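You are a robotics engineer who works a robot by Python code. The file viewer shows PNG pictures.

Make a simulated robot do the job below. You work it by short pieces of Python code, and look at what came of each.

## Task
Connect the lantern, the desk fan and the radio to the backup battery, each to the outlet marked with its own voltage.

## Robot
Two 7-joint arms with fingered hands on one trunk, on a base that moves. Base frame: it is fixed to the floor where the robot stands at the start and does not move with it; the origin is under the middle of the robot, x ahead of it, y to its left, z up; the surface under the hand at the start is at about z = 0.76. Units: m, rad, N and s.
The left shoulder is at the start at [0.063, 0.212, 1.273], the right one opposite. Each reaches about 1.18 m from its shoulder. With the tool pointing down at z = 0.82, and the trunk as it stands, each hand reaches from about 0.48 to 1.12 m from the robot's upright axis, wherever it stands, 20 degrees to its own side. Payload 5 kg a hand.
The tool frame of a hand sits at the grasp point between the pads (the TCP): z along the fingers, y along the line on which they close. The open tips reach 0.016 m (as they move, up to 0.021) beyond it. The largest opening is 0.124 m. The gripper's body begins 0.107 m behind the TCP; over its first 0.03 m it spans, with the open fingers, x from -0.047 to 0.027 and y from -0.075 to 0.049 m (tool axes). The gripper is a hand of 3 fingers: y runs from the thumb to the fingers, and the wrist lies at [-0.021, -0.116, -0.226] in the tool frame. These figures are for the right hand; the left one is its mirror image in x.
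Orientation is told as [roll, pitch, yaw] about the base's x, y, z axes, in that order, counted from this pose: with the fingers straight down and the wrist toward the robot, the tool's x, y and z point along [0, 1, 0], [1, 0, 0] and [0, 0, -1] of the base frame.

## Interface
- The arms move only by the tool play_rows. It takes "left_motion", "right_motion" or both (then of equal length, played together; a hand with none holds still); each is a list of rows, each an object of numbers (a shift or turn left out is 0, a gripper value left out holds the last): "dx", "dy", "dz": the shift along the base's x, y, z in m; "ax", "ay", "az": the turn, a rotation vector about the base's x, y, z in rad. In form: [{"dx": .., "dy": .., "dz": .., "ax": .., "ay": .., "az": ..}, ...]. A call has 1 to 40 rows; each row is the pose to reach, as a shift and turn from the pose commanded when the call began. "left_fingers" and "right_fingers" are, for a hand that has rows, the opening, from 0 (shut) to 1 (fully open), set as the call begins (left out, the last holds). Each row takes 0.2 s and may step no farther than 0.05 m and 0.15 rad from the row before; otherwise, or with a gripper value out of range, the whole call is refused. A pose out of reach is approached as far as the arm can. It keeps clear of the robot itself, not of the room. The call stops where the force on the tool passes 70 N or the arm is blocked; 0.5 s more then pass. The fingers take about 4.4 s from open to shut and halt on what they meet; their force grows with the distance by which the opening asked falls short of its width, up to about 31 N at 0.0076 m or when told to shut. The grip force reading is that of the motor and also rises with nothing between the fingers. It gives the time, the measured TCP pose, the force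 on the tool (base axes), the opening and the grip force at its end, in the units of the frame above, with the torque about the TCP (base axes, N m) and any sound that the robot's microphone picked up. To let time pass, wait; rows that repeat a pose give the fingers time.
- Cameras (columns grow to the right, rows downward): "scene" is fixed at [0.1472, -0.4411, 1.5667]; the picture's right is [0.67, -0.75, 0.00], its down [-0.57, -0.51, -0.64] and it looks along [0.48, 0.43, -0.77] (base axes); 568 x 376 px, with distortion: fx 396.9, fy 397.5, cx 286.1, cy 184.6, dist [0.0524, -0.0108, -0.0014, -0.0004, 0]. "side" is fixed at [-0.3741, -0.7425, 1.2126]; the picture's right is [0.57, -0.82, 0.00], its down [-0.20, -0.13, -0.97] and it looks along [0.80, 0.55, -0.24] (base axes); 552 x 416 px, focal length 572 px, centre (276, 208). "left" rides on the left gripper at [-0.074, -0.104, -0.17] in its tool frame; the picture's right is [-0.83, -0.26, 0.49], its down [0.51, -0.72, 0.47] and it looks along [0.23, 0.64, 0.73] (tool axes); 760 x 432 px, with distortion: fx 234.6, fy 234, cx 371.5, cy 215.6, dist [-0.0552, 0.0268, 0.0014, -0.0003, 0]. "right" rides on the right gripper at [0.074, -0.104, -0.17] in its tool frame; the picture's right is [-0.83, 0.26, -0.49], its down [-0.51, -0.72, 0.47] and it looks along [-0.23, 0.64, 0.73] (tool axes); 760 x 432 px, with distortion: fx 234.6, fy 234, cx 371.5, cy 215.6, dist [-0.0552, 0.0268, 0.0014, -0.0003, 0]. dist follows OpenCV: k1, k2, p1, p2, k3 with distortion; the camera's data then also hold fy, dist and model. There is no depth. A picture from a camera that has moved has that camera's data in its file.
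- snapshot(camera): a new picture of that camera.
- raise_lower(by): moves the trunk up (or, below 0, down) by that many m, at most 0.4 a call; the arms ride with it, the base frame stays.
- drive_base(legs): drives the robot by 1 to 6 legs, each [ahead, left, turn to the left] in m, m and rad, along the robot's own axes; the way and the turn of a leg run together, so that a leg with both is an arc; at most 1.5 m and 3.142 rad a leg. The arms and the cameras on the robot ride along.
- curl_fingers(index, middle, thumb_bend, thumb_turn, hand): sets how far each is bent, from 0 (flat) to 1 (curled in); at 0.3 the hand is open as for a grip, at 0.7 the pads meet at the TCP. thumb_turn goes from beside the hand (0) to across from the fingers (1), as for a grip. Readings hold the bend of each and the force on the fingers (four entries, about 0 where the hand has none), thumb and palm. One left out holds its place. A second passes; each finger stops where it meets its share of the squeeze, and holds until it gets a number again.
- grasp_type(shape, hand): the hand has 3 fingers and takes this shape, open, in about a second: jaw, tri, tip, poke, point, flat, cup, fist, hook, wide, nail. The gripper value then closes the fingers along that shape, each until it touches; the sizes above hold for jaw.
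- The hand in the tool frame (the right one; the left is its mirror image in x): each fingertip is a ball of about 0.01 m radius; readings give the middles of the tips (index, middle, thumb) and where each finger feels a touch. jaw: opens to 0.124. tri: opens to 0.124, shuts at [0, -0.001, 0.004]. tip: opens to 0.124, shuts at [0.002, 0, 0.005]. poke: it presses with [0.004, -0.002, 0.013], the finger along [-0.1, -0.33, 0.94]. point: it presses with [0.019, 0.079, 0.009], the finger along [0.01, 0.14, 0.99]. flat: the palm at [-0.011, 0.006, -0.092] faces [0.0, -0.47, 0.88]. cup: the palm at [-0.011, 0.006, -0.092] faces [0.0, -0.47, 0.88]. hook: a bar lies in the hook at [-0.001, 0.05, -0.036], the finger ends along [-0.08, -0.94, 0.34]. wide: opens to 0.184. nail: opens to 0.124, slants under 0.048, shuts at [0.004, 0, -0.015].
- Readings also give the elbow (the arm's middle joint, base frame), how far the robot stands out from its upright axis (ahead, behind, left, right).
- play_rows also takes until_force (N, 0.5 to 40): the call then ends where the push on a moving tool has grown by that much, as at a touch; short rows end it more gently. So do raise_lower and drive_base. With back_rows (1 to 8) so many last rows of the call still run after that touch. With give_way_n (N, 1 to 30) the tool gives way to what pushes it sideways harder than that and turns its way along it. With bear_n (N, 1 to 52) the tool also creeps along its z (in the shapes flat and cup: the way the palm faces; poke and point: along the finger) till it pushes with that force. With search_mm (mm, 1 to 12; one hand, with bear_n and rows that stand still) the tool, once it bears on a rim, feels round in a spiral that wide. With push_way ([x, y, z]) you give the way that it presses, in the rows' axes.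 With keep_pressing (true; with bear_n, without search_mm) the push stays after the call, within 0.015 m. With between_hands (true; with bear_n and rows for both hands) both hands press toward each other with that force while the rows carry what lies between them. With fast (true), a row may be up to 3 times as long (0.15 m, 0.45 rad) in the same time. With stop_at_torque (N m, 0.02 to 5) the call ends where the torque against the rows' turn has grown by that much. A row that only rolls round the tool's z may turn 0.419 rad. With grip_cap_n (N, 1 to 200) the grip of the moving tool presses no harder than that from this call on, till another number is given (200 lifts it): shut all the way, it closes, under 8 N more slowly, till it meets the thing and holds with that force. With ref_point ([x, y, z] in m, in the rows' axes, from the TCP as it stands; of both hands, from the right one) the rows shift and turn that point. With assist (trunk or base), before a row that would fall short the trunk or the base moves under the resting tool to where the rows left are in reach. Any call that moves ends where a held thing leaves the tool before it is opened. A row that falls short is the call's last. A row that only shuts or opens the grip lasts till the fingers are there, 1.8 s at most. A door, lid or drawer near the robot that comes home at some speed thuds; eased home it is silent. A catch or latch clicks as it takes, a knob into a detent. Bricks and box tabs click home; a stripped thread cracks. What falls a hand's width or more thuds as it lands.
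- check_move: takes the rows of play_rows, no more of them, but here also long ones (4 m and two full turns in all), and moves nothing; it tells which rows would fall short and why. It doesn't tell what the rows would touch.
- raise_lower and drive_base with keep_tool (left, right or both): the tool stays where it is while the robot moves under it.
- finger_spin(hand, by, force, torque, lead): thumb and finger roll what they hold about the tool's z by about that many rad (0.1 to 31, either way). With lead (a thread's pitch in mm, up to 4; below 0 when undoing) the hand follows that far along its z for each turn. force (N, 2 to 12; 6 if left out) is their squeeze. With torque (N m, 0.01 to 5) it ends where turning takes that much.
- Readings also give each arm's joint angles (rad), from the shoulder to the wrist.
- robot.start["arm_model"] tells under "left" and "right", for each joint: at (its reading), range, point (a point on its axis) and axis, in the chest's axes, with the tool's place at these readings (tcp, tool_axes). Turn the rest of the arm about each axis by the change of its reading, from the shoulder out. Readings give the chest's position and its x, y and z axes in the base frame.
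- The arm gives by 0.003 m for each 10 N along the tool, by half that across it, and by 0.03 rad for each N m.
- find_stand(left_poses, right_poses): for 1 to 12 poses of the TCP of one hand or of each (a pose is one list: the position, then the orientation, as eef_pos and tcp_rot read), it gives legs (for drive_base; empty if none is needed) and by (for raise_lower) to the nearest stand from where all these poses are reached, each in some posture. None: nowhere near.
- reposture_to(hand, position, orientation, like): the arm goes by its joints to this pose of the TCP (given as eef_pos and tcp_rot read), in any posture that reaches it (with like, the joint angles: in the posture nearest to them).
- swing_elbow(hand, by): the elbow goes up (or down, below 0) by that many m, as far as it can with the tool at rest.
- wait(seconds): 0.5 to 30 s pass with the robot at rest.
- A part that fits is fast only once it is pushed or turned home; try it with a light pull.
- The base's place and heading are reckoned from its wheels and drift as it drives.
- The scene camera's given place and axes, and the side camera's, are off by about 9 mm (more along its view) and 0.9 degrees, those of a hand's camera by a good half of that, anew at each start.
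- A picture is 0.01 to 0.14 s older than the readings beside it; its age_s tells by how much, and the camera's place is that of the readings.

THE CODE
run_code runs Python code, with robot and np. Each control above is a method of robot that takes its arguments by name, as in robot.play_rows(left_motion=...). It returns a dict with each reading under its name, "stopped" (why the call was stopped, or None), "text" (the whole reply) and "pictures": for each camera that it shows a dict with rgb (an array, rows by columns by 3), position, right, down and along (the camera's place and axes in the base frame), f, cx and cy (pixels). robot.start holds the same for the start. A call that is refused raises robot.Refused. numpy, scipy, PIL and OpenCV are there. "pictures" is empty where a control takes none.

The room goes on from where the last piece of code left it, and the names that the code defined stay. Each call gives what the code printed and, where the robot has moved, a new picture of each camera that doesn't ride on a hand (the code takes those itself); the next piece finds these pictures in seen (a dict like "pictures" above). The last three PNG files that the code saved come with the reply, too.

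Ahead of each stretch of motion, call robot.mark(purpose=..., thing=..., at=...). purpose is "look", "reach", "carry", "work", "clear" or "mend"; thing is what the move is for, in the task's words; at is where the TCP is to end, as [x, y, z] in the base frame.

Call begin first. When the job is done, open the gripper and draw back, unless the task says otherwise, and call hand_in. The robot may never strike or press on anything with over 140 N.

Request:
begin()

```text
The code runs in /workdir/runs/start0.
time: 0.0
left_eef_pos: [0.643, 0.1396, 0.9996]
left_tcp_rot: [-0.001, 0.0, 0.0]
left_force: [0.1, 0.1, -0.4]
left_moment: [0.02, 0.01, 0.01]
left_opening: 0.1234
left_finger_force: 0.1
left_shape: jaw
left_bend: [0.3, 0.3, 0.3, 0.97]
left_finger forces: [0.0, 0.1, 0.1, 0.0, 0.1, 0.0]
left_fingertips: [[-0.0102, 0.0705, 0.0037], [0.0162, 0.0709, 0.0054], [0.0, -0.0713, 0.0018]]
left_joint angles: [0.867, 0.134, -0.206, 2.236, 0.098, -2.011, 0.271]
left_elbow: [0.3006, 0.2682, 0.8594]
right_eef_pos: [0.5716, -0.3935, 1.0348]
right_tcp_rot: [0.0, 0.0, 0.0]
right_force: [-0.1, 0.9, 0.4]
right_moment: [-0.05, 0.02, 0.02]
right_opening: 0.1238
right_finger_force: 0.0
right_shape: jaw
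right_bend: [0.3, 0.3, 0.3, 0.97]
right_finger forces: [0.1, 0.1, 0.1, 0.1, 0.0, 0.0]
right_fingertips: [[0.0093, 0.071, 0.0039], [-0.0161, 0.0721, 0.0044], [-0.0003, -0.072, 0.0012]]
right_joint angles: [0.246, 1.918, -0.042, 2.302, 1.07, -0.768, 1.094]
right_elbow: [0.1248, -0.6611, 1.4221]
trunk travel left (down, up): [-0.465, 0.099]
robot x, y, heading: [0.0011, -0.0008, -0.0]
stands out: [0.738, 0.26, 0.339, 0.757]
chest position: [0.0448, 0.0005, 1.2798]
chest axes: [[0.9124, 0.0, -0.4093], [0.0, 1.0, 0.0], [0.4093, 0.0, 0.9124]]
at 0 s; pictures: scene, side
```

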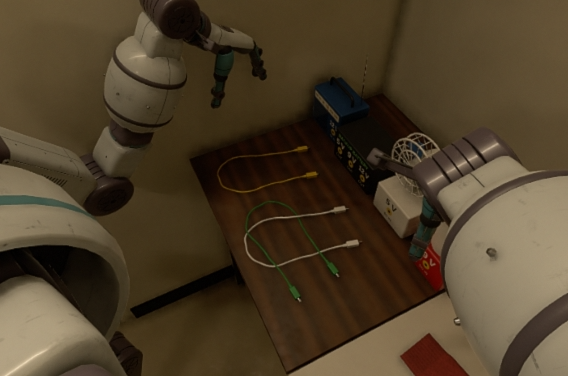

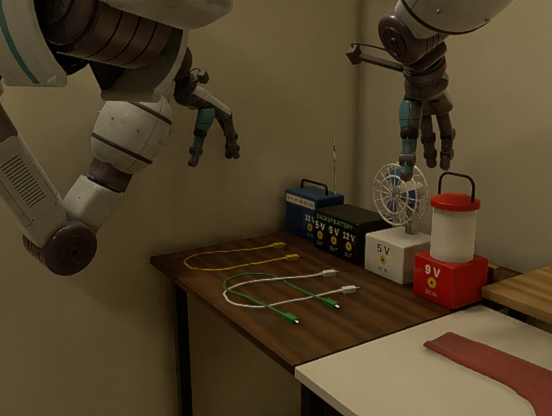

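```python
from PIL import Image
import cv2, json
print(robot.start.keys())
P={}
for c in ['scene','side','left','right']:
    r=robot.snapshot(camera=c)
    p=r['pictures'][c]; P[c]=p
    print(c,{k:v for k,v in p.items() if k!='rgb'})
def save(p,name,box=None,s=3):
    im=Image.fromarray(p['rgb'] if isinstance(p,dict) else p)
    if box: im=im.crop(box)
    im=im.resize((int(im.width*s),int(im.height*s)),Image.LANCZOS); im.save(name)
save(P['scene'],'a.png',(180,60,480,330),4)
save(P['side'],'b.png',(160,130,510,350),4)
save(P['right'],'c.png',None,2)
print(robot.start['arm_model'])
```

```text
dict_keys(['stopped', 'text', 'time', 'left_eef_pos', 'left_tcp_rot', 'left_force', 'left_moment', 'left_opening', 'left_finger_force', 'left_shape', 'left_bend', 'left_finger forces', 'left_fingertips', 'left_joint angles', 'left_elbow', 'right_eef_pos', 'right_tcp_rot', 'right_force', 'right_moment', 'right_opening', 'right_finger_force', 'right_shape', 'right_bend', 'right_finger forces', 'right_fingertips', 'right_joint angles', 'right_elbow', 'trunk travel left (down, up)', 'robot x, y, heading', 'stands out', 'chest position', 'chest axes', 'pictures', 'arm_model'])
scene {'position': array([ 0.1472, -0.4411,  1.5667]), 'right': array([ 0.667 , -0.7451,  0.    ]), 'down': array([-0.5718, -0.5119, -0.6411]), 'along': array([ 0.4777,  0.4276, -0.7675]), 'f': 396.9, 'cx': 286.1, 'cy': 184.6, 'fy': 397.5, 'dist': array([ 0.0524, -0.0108, -0.0014, -0.0004,  0.    ]), 'model': 'radial', 'age_s': 0.07}
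side {'position': array([-0.3741, -0.7425,  1.2126]), 'right': array([ 0.5654, -0.8248,  0.    ]), 'down': array([-0.1965, -0.1347, -0.9712]), 'along': array([ 0.801 ,  0.5491, -0.2383]), 'f': 571.5, 'cx': 276.0, 'cy': 208.0, 'age_s': 0.083}
left {'position': array([0.539 , 0.0658, 1.169 ]), 'right': array([-0.2611, -0.8302, -0.4926]), 'down': array([-0.7218,  0.5067, -0.4715]), 'along': array([ 0.6411,  0.2324, -0.7315]), 'f': 234.6, 'cx': 371.5, 'cy': 215.6, 'fy': 234.0, 'dist': array([-0.0552,  0.0268,  0.0014, -0.0003,  0.    ]), 'model': 'radial', 'age_s': 0.035}
right {'position': array([ 0.4681, -0.3188,  1.2053]), 'right': array([ 0.26  , -0.8313,  0.4913]), 'down': array([-0.7216, -0.5054, -0.4732]), 'along': array([ 0.6416, -0.2315, -0.7312]), 'f': 234.6, 'cx': 371.5, 'cy': 215.6, 'fy': 234.0, 'dist': array([-0.0552,  0.0268,  0.0014, -0.0003,  0.    ]), 'model': 'radial', 'age_s': 0.02}
{'left': {'at': [0.86778, 0.13526, -0.20543, 2.23524, 0.09809, -2.0101, 0.27105], 'range': [[-1.15192, 2.96706], [-0.40143, 2.56563], [-2.56563, 2.56563], [0.03491, 2.51327], [-2.86234, 2.86234], [-2.00713, 2.00713], [-3.00197, 3.00197]], 'point': [[0.02, 0.1279, 0.0], [0.02, 0.2117, 0.0], [0.1285, 0.2311, -0.092], [0.4051, 0.2689, -0.2803], [0.4478, 0.234, -0.1454], [0.4625, 0.1613, 0.1456], [0.5106, 0.1613, 0.1191]], 'axis': [[0.0, -1.0, 0.0], [0.6466, 0.0, 0.7628], [-0.7559, -0.1348, 0.6407], [-0.0313, -0.97, -0.241], [-0.0487, 0.2423, -0.969], [-0.129, -0.9635, -0.2344], [-0.8757, -0.0003, 0.4828]], 'slides': [False, False, False, False, False, False, False], 'tcp': [0.6603, 0.14, -0.0129], 'tool_axes': [[-0.0003, 1.0, 0.0], [0.9126, 0.0003, 0.4088], [0.4088, 0.0001, -0.9126]]}, 'right': {'at': [0.24696, 1.91881, -0.04154, 2.30261, 1.07058, -0.76847, 1.09432], 'range': [[-1.15192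, 2.96706], [-0.40143, 2.56563], [-2.56563, 2.56563], [0.03491, 2.51327], [-2.86234, 2.86234], [-2.00713, 2.00713], [-3.00197, 3.00197]], 'point': [[0.02, -0.128, 0.0], [0.02, -0.2117, 0.0], [0.008, -0.3467, 0.0475], [0.0152, -0.662, 0.1656], [0.1472, -0.6001, 0.1699], [0.3825, -0.4147, 0.1496], [0.4307, -0.4147, 0.1231]], 'axis': [[0.0, -1.0, 0.0], [-0.9697, 0.0, -0.2444], [-0.0834, -0.9401, 0.3307], [-0.1893, 0.3407, 0.9209], [0.7836, 0.6177, -0.0674], [0.4285, -0.4586, 0.7785], [0.8761, 0.0001, -0.4822]], 'slides': [False, False, False, False, False, False, False], 'tcp': [0.5805, -0.3933, -0.0087], 'tool_axes': [[-0.0001, 1.0, -0.0001], [0.9123, 0.0001, 0.4095], [0.4095, 0.0, -0.9123]]}}
at 0 s; pictures: a.png, b.png, c.png
```

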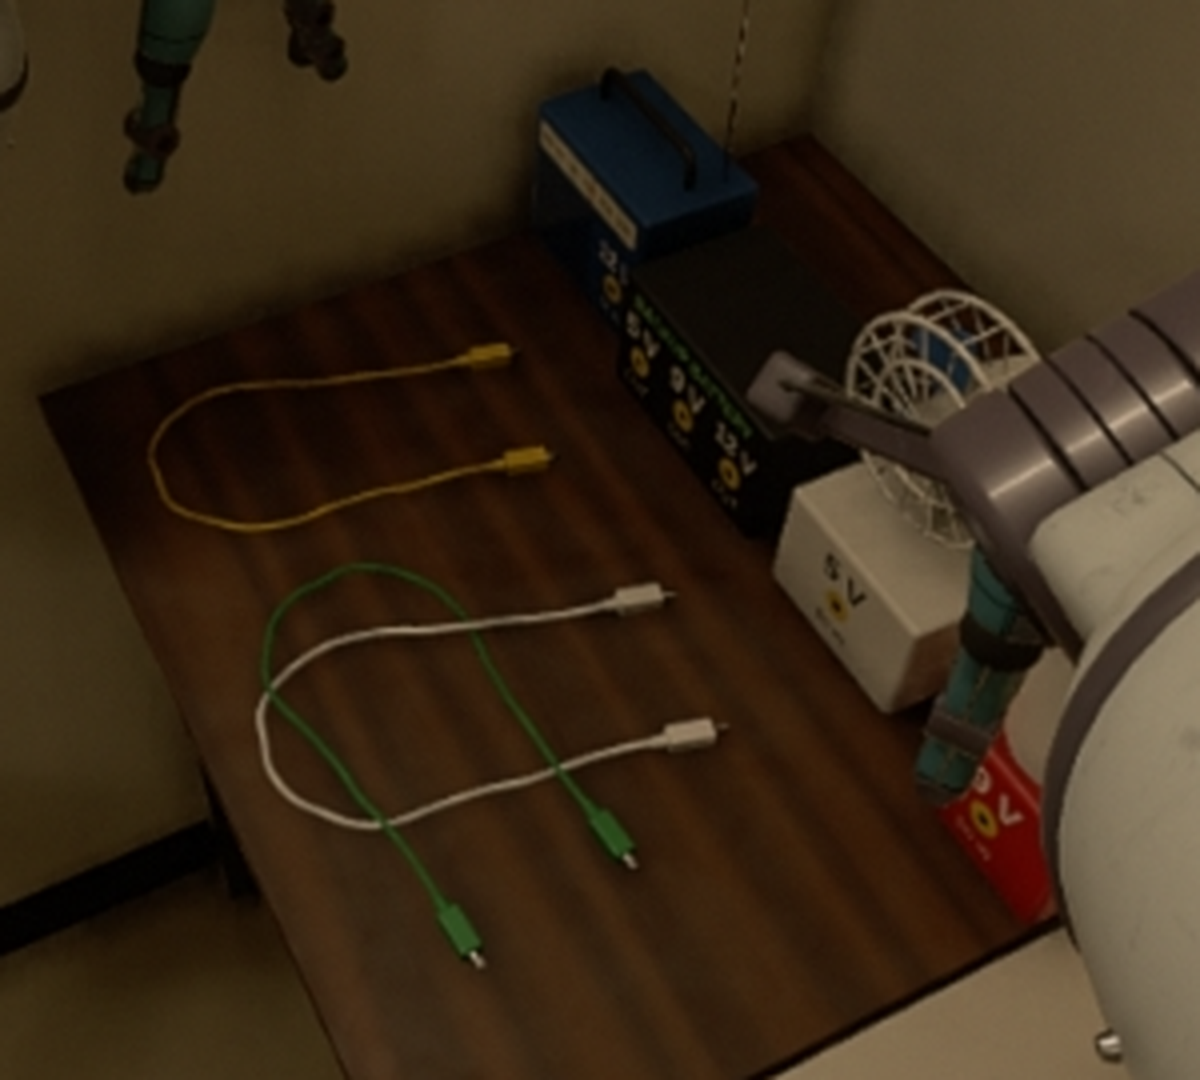

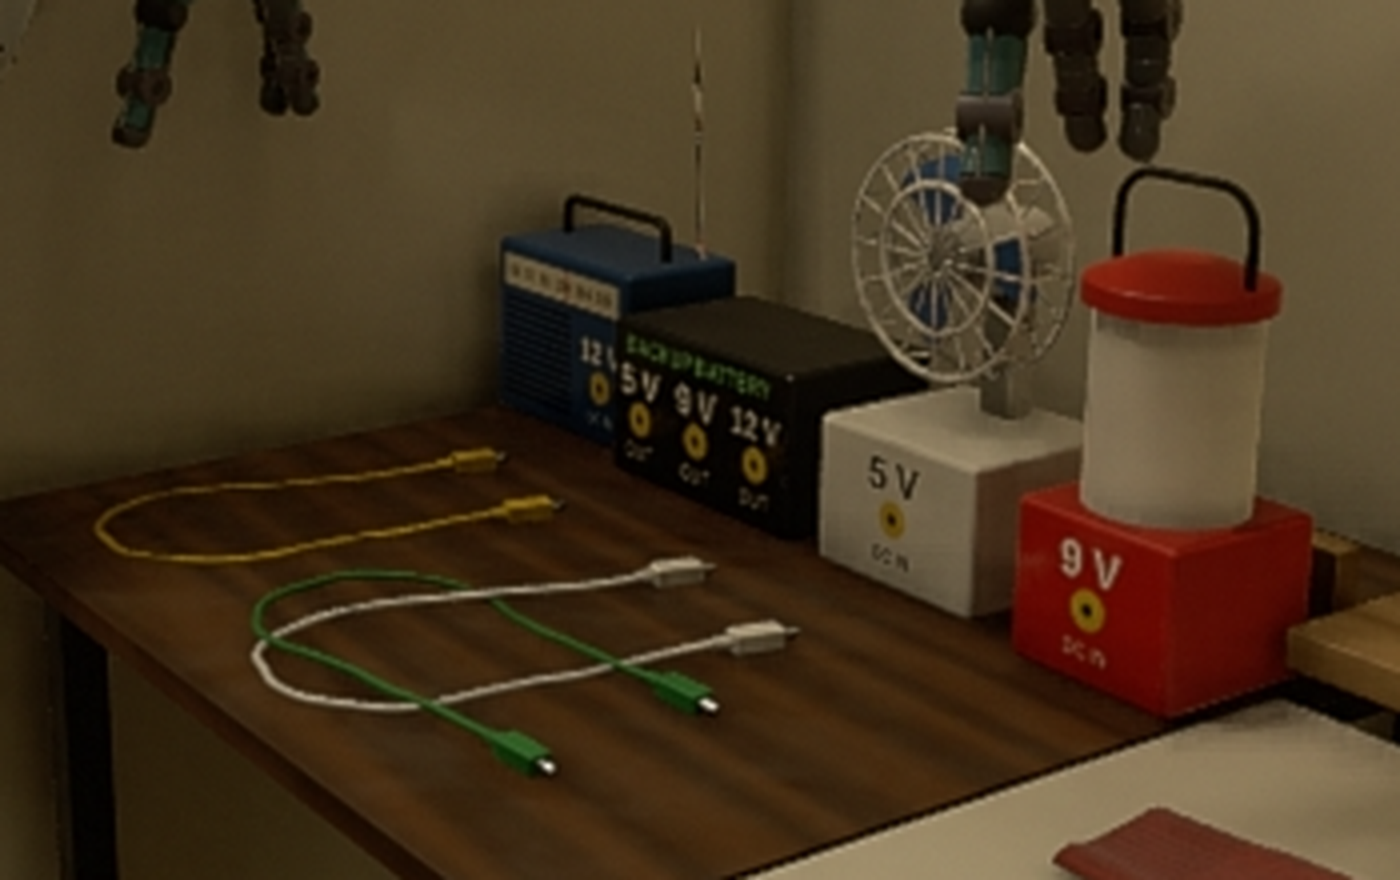

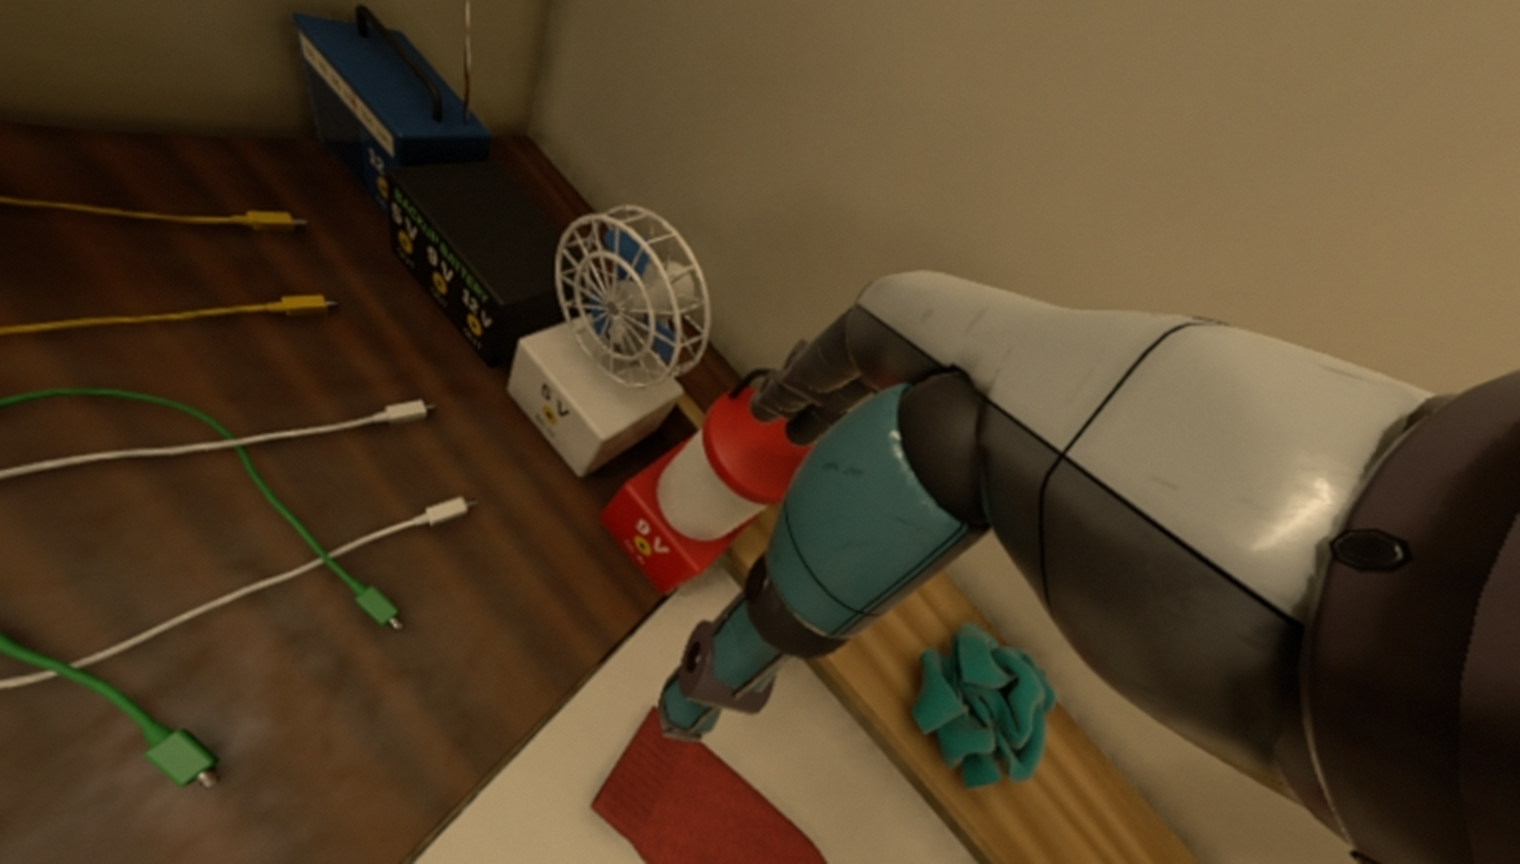

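```python
def bright(p,g=0.6):
    a=p['rgb'] if isinstance(p,dict) else p
    return (255*(a/255.)**g).astype(np.uint8)
save(bright(P['left']),'a.png',None,2)
save(bright(P['right']),'b.png',(0,80,300,420),4)
save(bright(P['scene']),'c.png',(230,190,370,310),8)
```

```text
at 0 s; pictures: a.png, b.png, c.png
```

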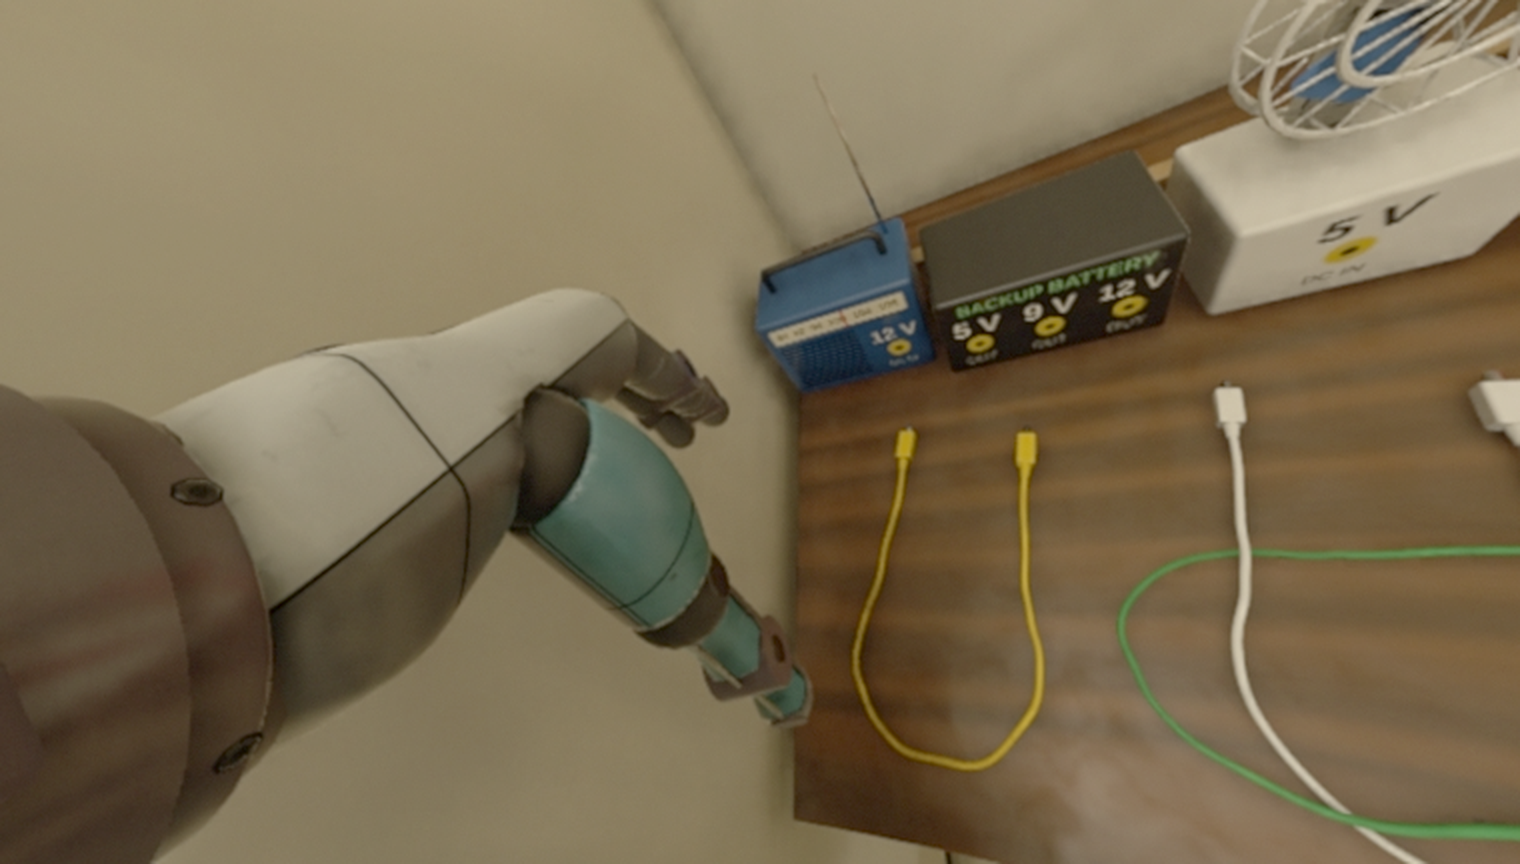

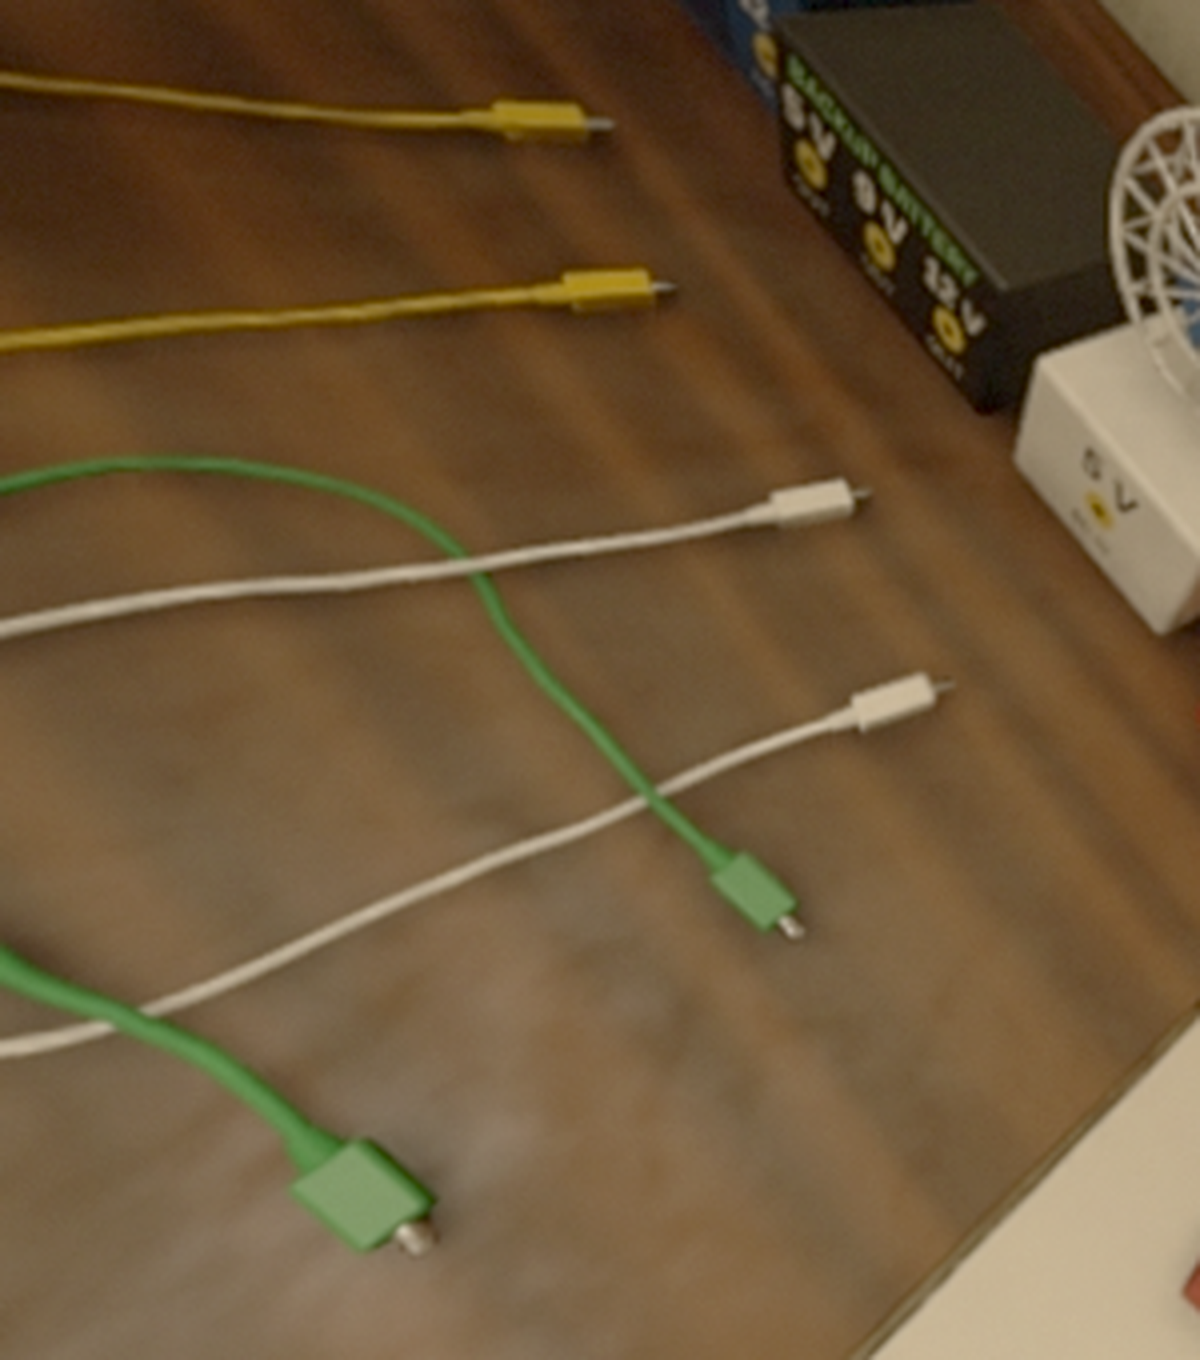

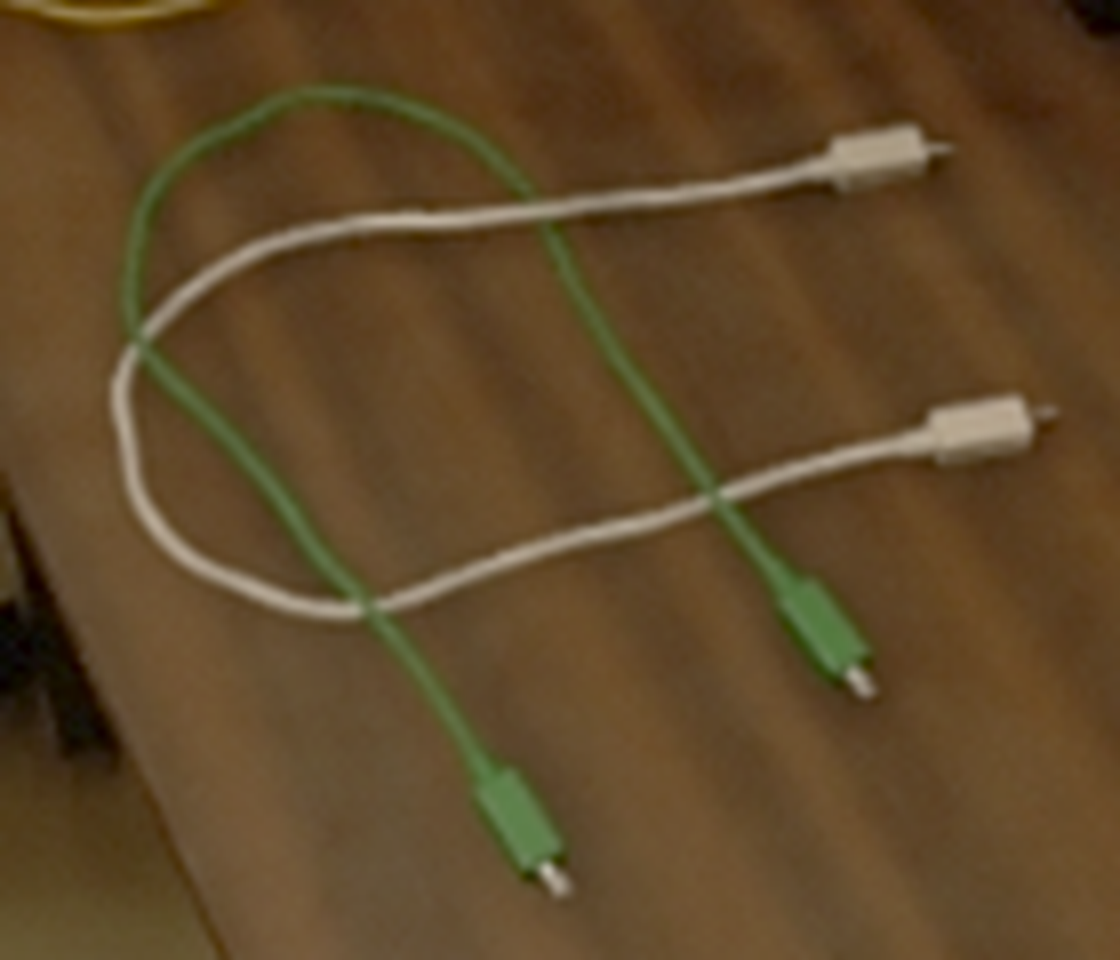

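```python
from scipy.spatial.transform import Rotation as Rot
from scipy.optimize import least_squares
np.set_printoptions(precision=4,suppress=True,linewidth=160)
def K(p): return np.array([[p['f'],0,p['cx']],[0,p.get('fy',p['f']),p['cy']],[0,0,1.]])
def D(p): return np.array(p.get('dist',np.zeros(5)),float)
def RC(p):
    M=np.array([p['right'],p['down'],p['along']],float).T
    u,s,v=np.linalg.svd(M); return u@v
def ray(p,uv):
    n=cv2.undistortPointsIter(np.array([[uv]],float),K(p),D(p),None,None,(3,100,1e-10))[0,0]
    d=RC(p)@np.array([n[0],n[1],1]); return np.array(p['position'],float),d/np.linalg.norm(d)
def proj(p,X):
    X=np.atleast_2d(np.array(X,float)); Xc=(X-p['position'])@RC(p)
    uv=cv2.projectPoints(Xc,np.zeros(3),np.zeros(3),K(p),D(p))[0][:,0]
    return uv if len(uv)>1 else uv[0]
def onz(p,uv,z):
    o,d=ray(p,uv); return o+d*(z-o[2])/d[2]
def tri(obs):
    A=np.zeros((3,3));b=np.zeros(3)
    for p,uv in obs:
        o,d=ray(p,uv);M=np.eye(3)-np.outer(d,d);A+=M;b+=M@o
    X=np.linalg.solve(A,b)
    return X,[np.round(proj(p,X)-uv,1) for p,uv in obs]
def avg(c,n=6):
    ps=[robot.snapshot(camera=c)['pictures'][c] for i in range(n)]
    p=dict(ps[-1]); p['rgb']=np.mean([q['rgb'] for q in ps],0).round().astype(np.uint8)
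    p['dif']=np.abs(ps[0]['rgb'].astype(float)-ps[-1]['rgb']).mean()
    return p
for c in P: P[c]=avg(c); print(c,P[c]['dif'])
S=lambda x,y:(x/4+180,y/4+60)
Sd=lambda x,y:(x/4+160,y/4+130)
H=lambda x,y:(x/2,y/2)
Rr=lambda x,y:(x/4,y/4+80)
obs={
'radio':dict(scene=S(612,290),side=Sd(599,388),left=H(899,347),right=Rr(767,50)),
'b5':dict(scene=S(640,361),side=Sd(639,420),left=H(980,343),right=Rr(812,165)),
'b9':dict(scene=S(683,416),side=Sd(694,442),left=H(1050,326),right=Rr(878,245)),
'b12':dict(scene=S(729,473),side=Sd(754,465),left=H(1129,307),right=Rr(948,330)),
'fan':dict(scene=S(837,606),side=Sd(891,520),left=H(1351,250),right=Rr(1099,511)),
'lan':dict(scene=S(984,820),side=Sd(1086,610),right=H(643,546)),
'y1':dict(scene=S(490,355),side=Sd(474,461),left=H(905,444),right=Rr(540,120)),
'y2':dict(scene=S(526,459),side=Sd(529,508),left=H(1026,448),right=Rr(608,290)),
'w1':dict(scene=S(639,598),side=Sd(677,572),left=H(1229,406),right=Rr(812,503)),
'w2':dict(scene=S(690,734),side=Sd(755,637),right=Rr(893,702)),
'g1':dict(scene=S(612,834),side=Sd(680,692),right=Rr(754,893)),
'g2':dict(scene=S(460,930),side=Sd(521,752),right=Rr(363,1195)),
}
for k,o in obs.items():
    print(k,*tri([(P[c],uv) for c,uv in o.items()]))
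```

```text
scene 0.7974977524722805
side 0.7927727842809364
left 3.0196799870045483
right 1.2578246832358675
radio [0.848  0.0019 0.8097] [array([2.5, 0.9]), array([-4.1,  0.6]), array([-0.1, -2.6]), array([-0.1,  0.1])]
b5 [ 0.8038 -0.0545  0.808 ] [array([2.3, 1.7]), array([-4. ,  0.7]), array([ 0.2, -2.3]), array([ 0.3, -1.6])]
b9 [ 0.7827 -0.1045  0.8076] [array([2.1, 1.6]), array([-4.3,  0.8]), array([ 0.4, -2.3]), array([ 1. , -1.4])]
b12 [ 0.7619 -0.1549  0.8069] [array([2.2, 2. ]), array([-4.7,  1.1]), array([ 0.9, -2.7]), array([ 1.2, -2.1])]
fan [ 0.7185 -0.2608  0.8057] [array([2. , 2.5]), array([-4.9,  1.4]), array([ 3.2, -2.8]), array([ 1.8, -3.1])]
lan [ 0.6451 -0.395   0.8106] [array([2.2, 3.9]), array([-5.4, -0.3]), array([ 2.9, -3.2])]
y1 [0.7693 0.0459 0.7748] [array([2.2, 1. ]), array([-4. , -0.2]), array([ 0.3, -1.2]), array([ 1.4, -0.4])]
y2 [ 0.7106 -0.0336  0.7744] [array([1.9, 1.2]), array([-4.2,  0. ]), array([ 0.9, -1.1]), array([ 2.2, -1.3])]
w1 [ 0.6696 -0.1571  0.7717] [array([1.8, 1.7]), array([-4.7,  0.3]), array([ 1.8, -1. ]), array([ 2.8, -2.3])]
w2 [ 0.6068 -0.239   0.7756] [array([1.5, 2.6]), array([-4.5, -1. ]), array([ 3.6, -2.2])]
g1 [ 0.5252 -0.2428  0.7761] [array([0.7, 2.5]), array([-3.9, -1.4]), array([ 4.8, -2.8])]
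g2 [ 0.4281 -0.2154  0.7756] [array([0.2, 2. ]), array([-3.9, -2. ]), array([10.5, -4.9])]
at 0 s; pictures: none, as the robot has not moved
```

```python
from PIL import ImageDraw
def grid(p,name,box,s=6,g=0.6,step=10,pts=None):
    im=Image.fromarray(bright(p,g)).crop(box); im=im.resize((im.width*s,im.height*s),Image.BICUBIC)
    d=ImageDraw.Draw(im)
    for x in range((box[0]//step+1)*step,box[2],step):
        X=(x-box[0]+.5)*s; d.line([(X,0),(X,8)],fill='cyan'); d.text((X+2,8),str(x),fill='cyan')
    for y in range((box[1]//step+1)*step,box[3],step):
        Y=(y-box[1]+.5)*s; d.line([(0,Y),(8,Y)],fill='cyan'); d.text((10,Y-5),str(y),fill='cyan')
    if pts is not None:
        for q in pts:
            X=(q[0]-box[0]+.5)*s;Y=(q[1]-box[1]+.5)*s
            d.line([(X-5,Y),(X+5,Y)],fill='magenta');d.line([(X,Y-5),(X,Y+5)],fill='magenta')
    im.save(name)
grid(P['side'],'a.png',(270,170,500,320),7)
grid(P['scene'],'b.png',(290,70,460,300),6)
grid(P['left'],'c.png',(370,60,760,250),4)
```

```text
at 0 s; pictures: a.png, b.png, c.png
```

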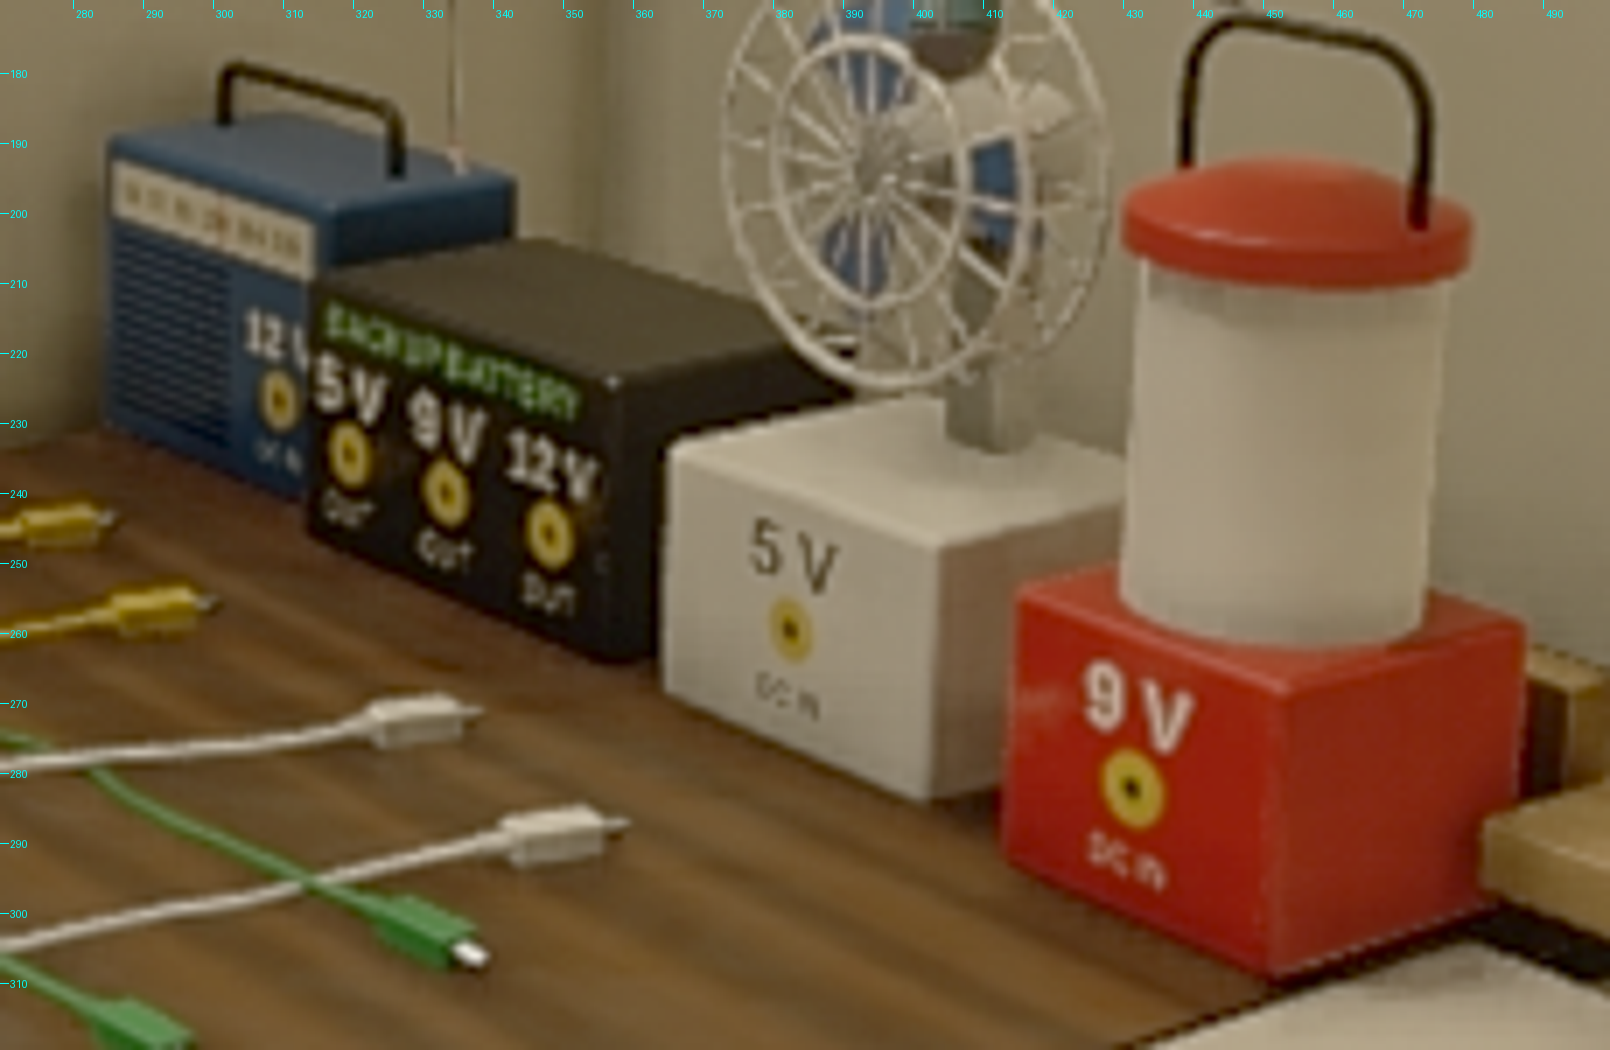

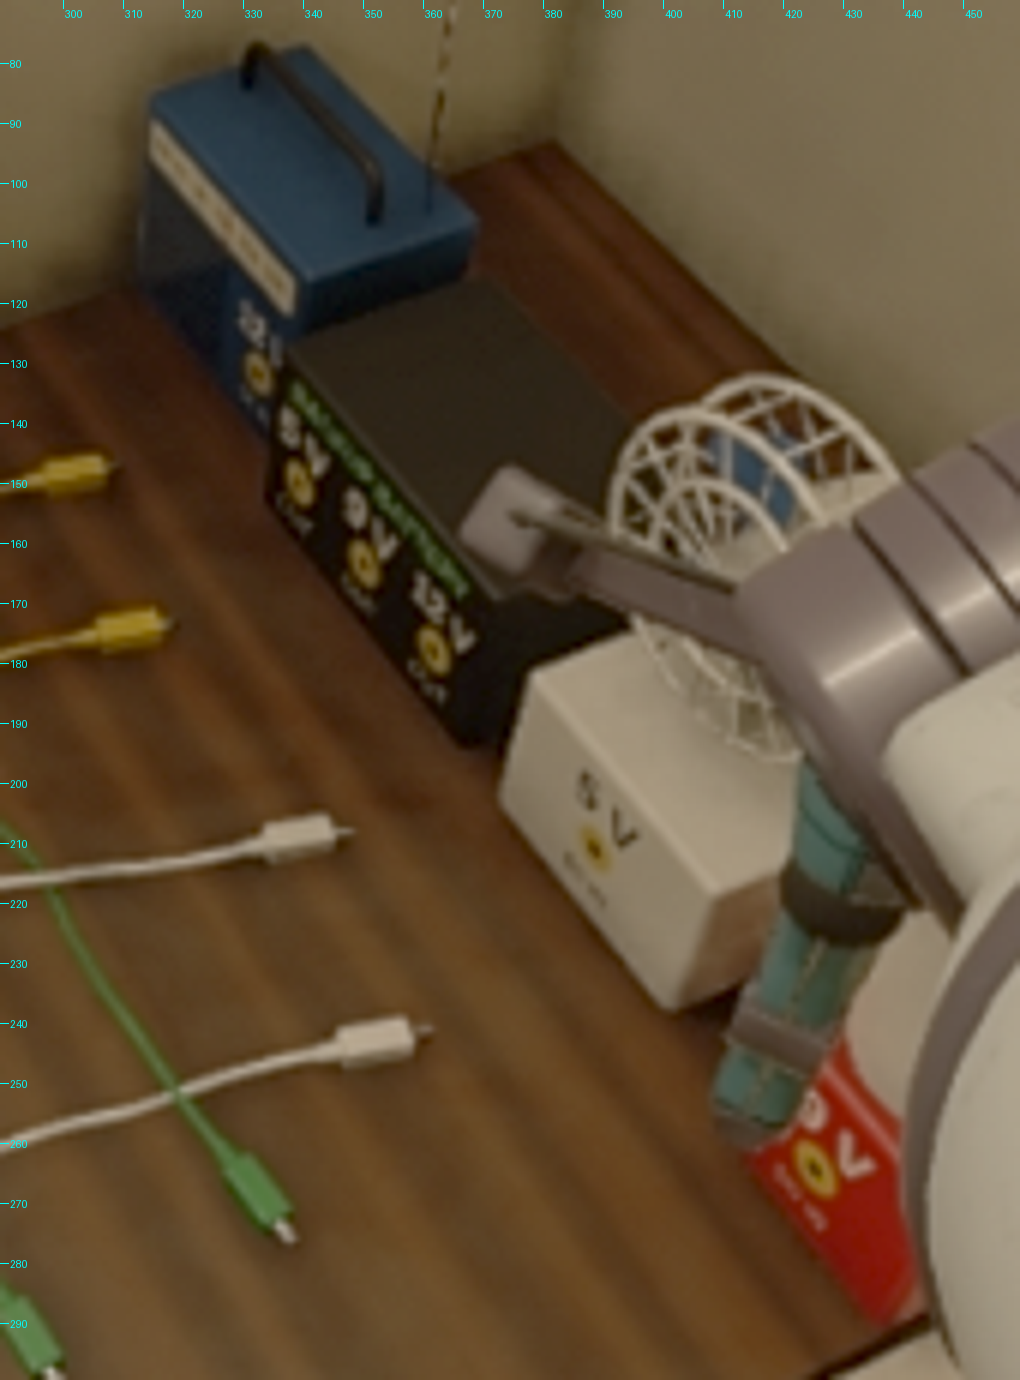

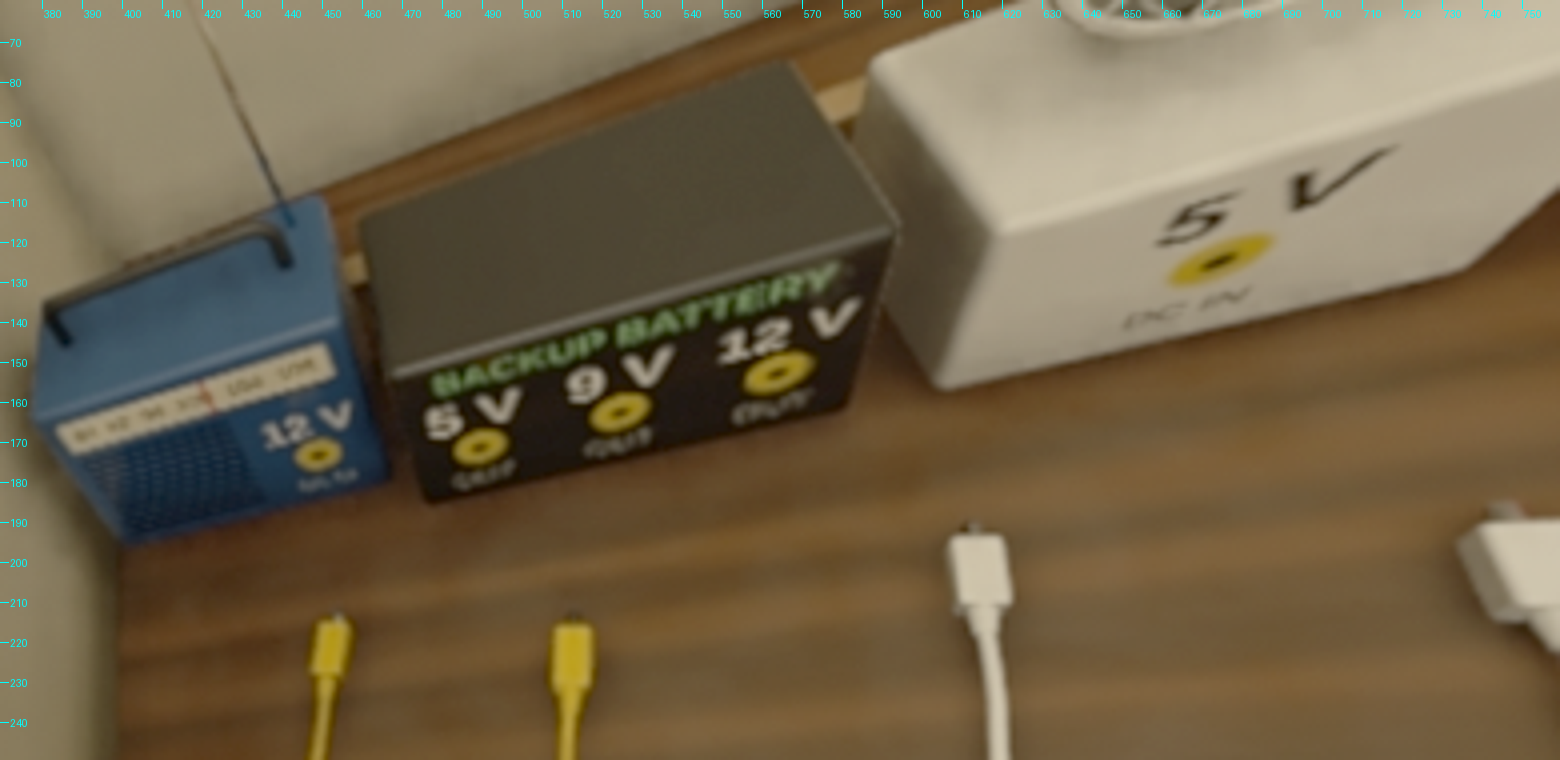

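```python
grid(P['right'],'a.png',(110,60,370,320),5)
grid(P['side'],'b.png',(140,230,370,380),7)
grid(P['scene'],'c.png',(180,130,380,376),5)
```

```text
at 0 s; pictures: a.png, b.png, c.png
```

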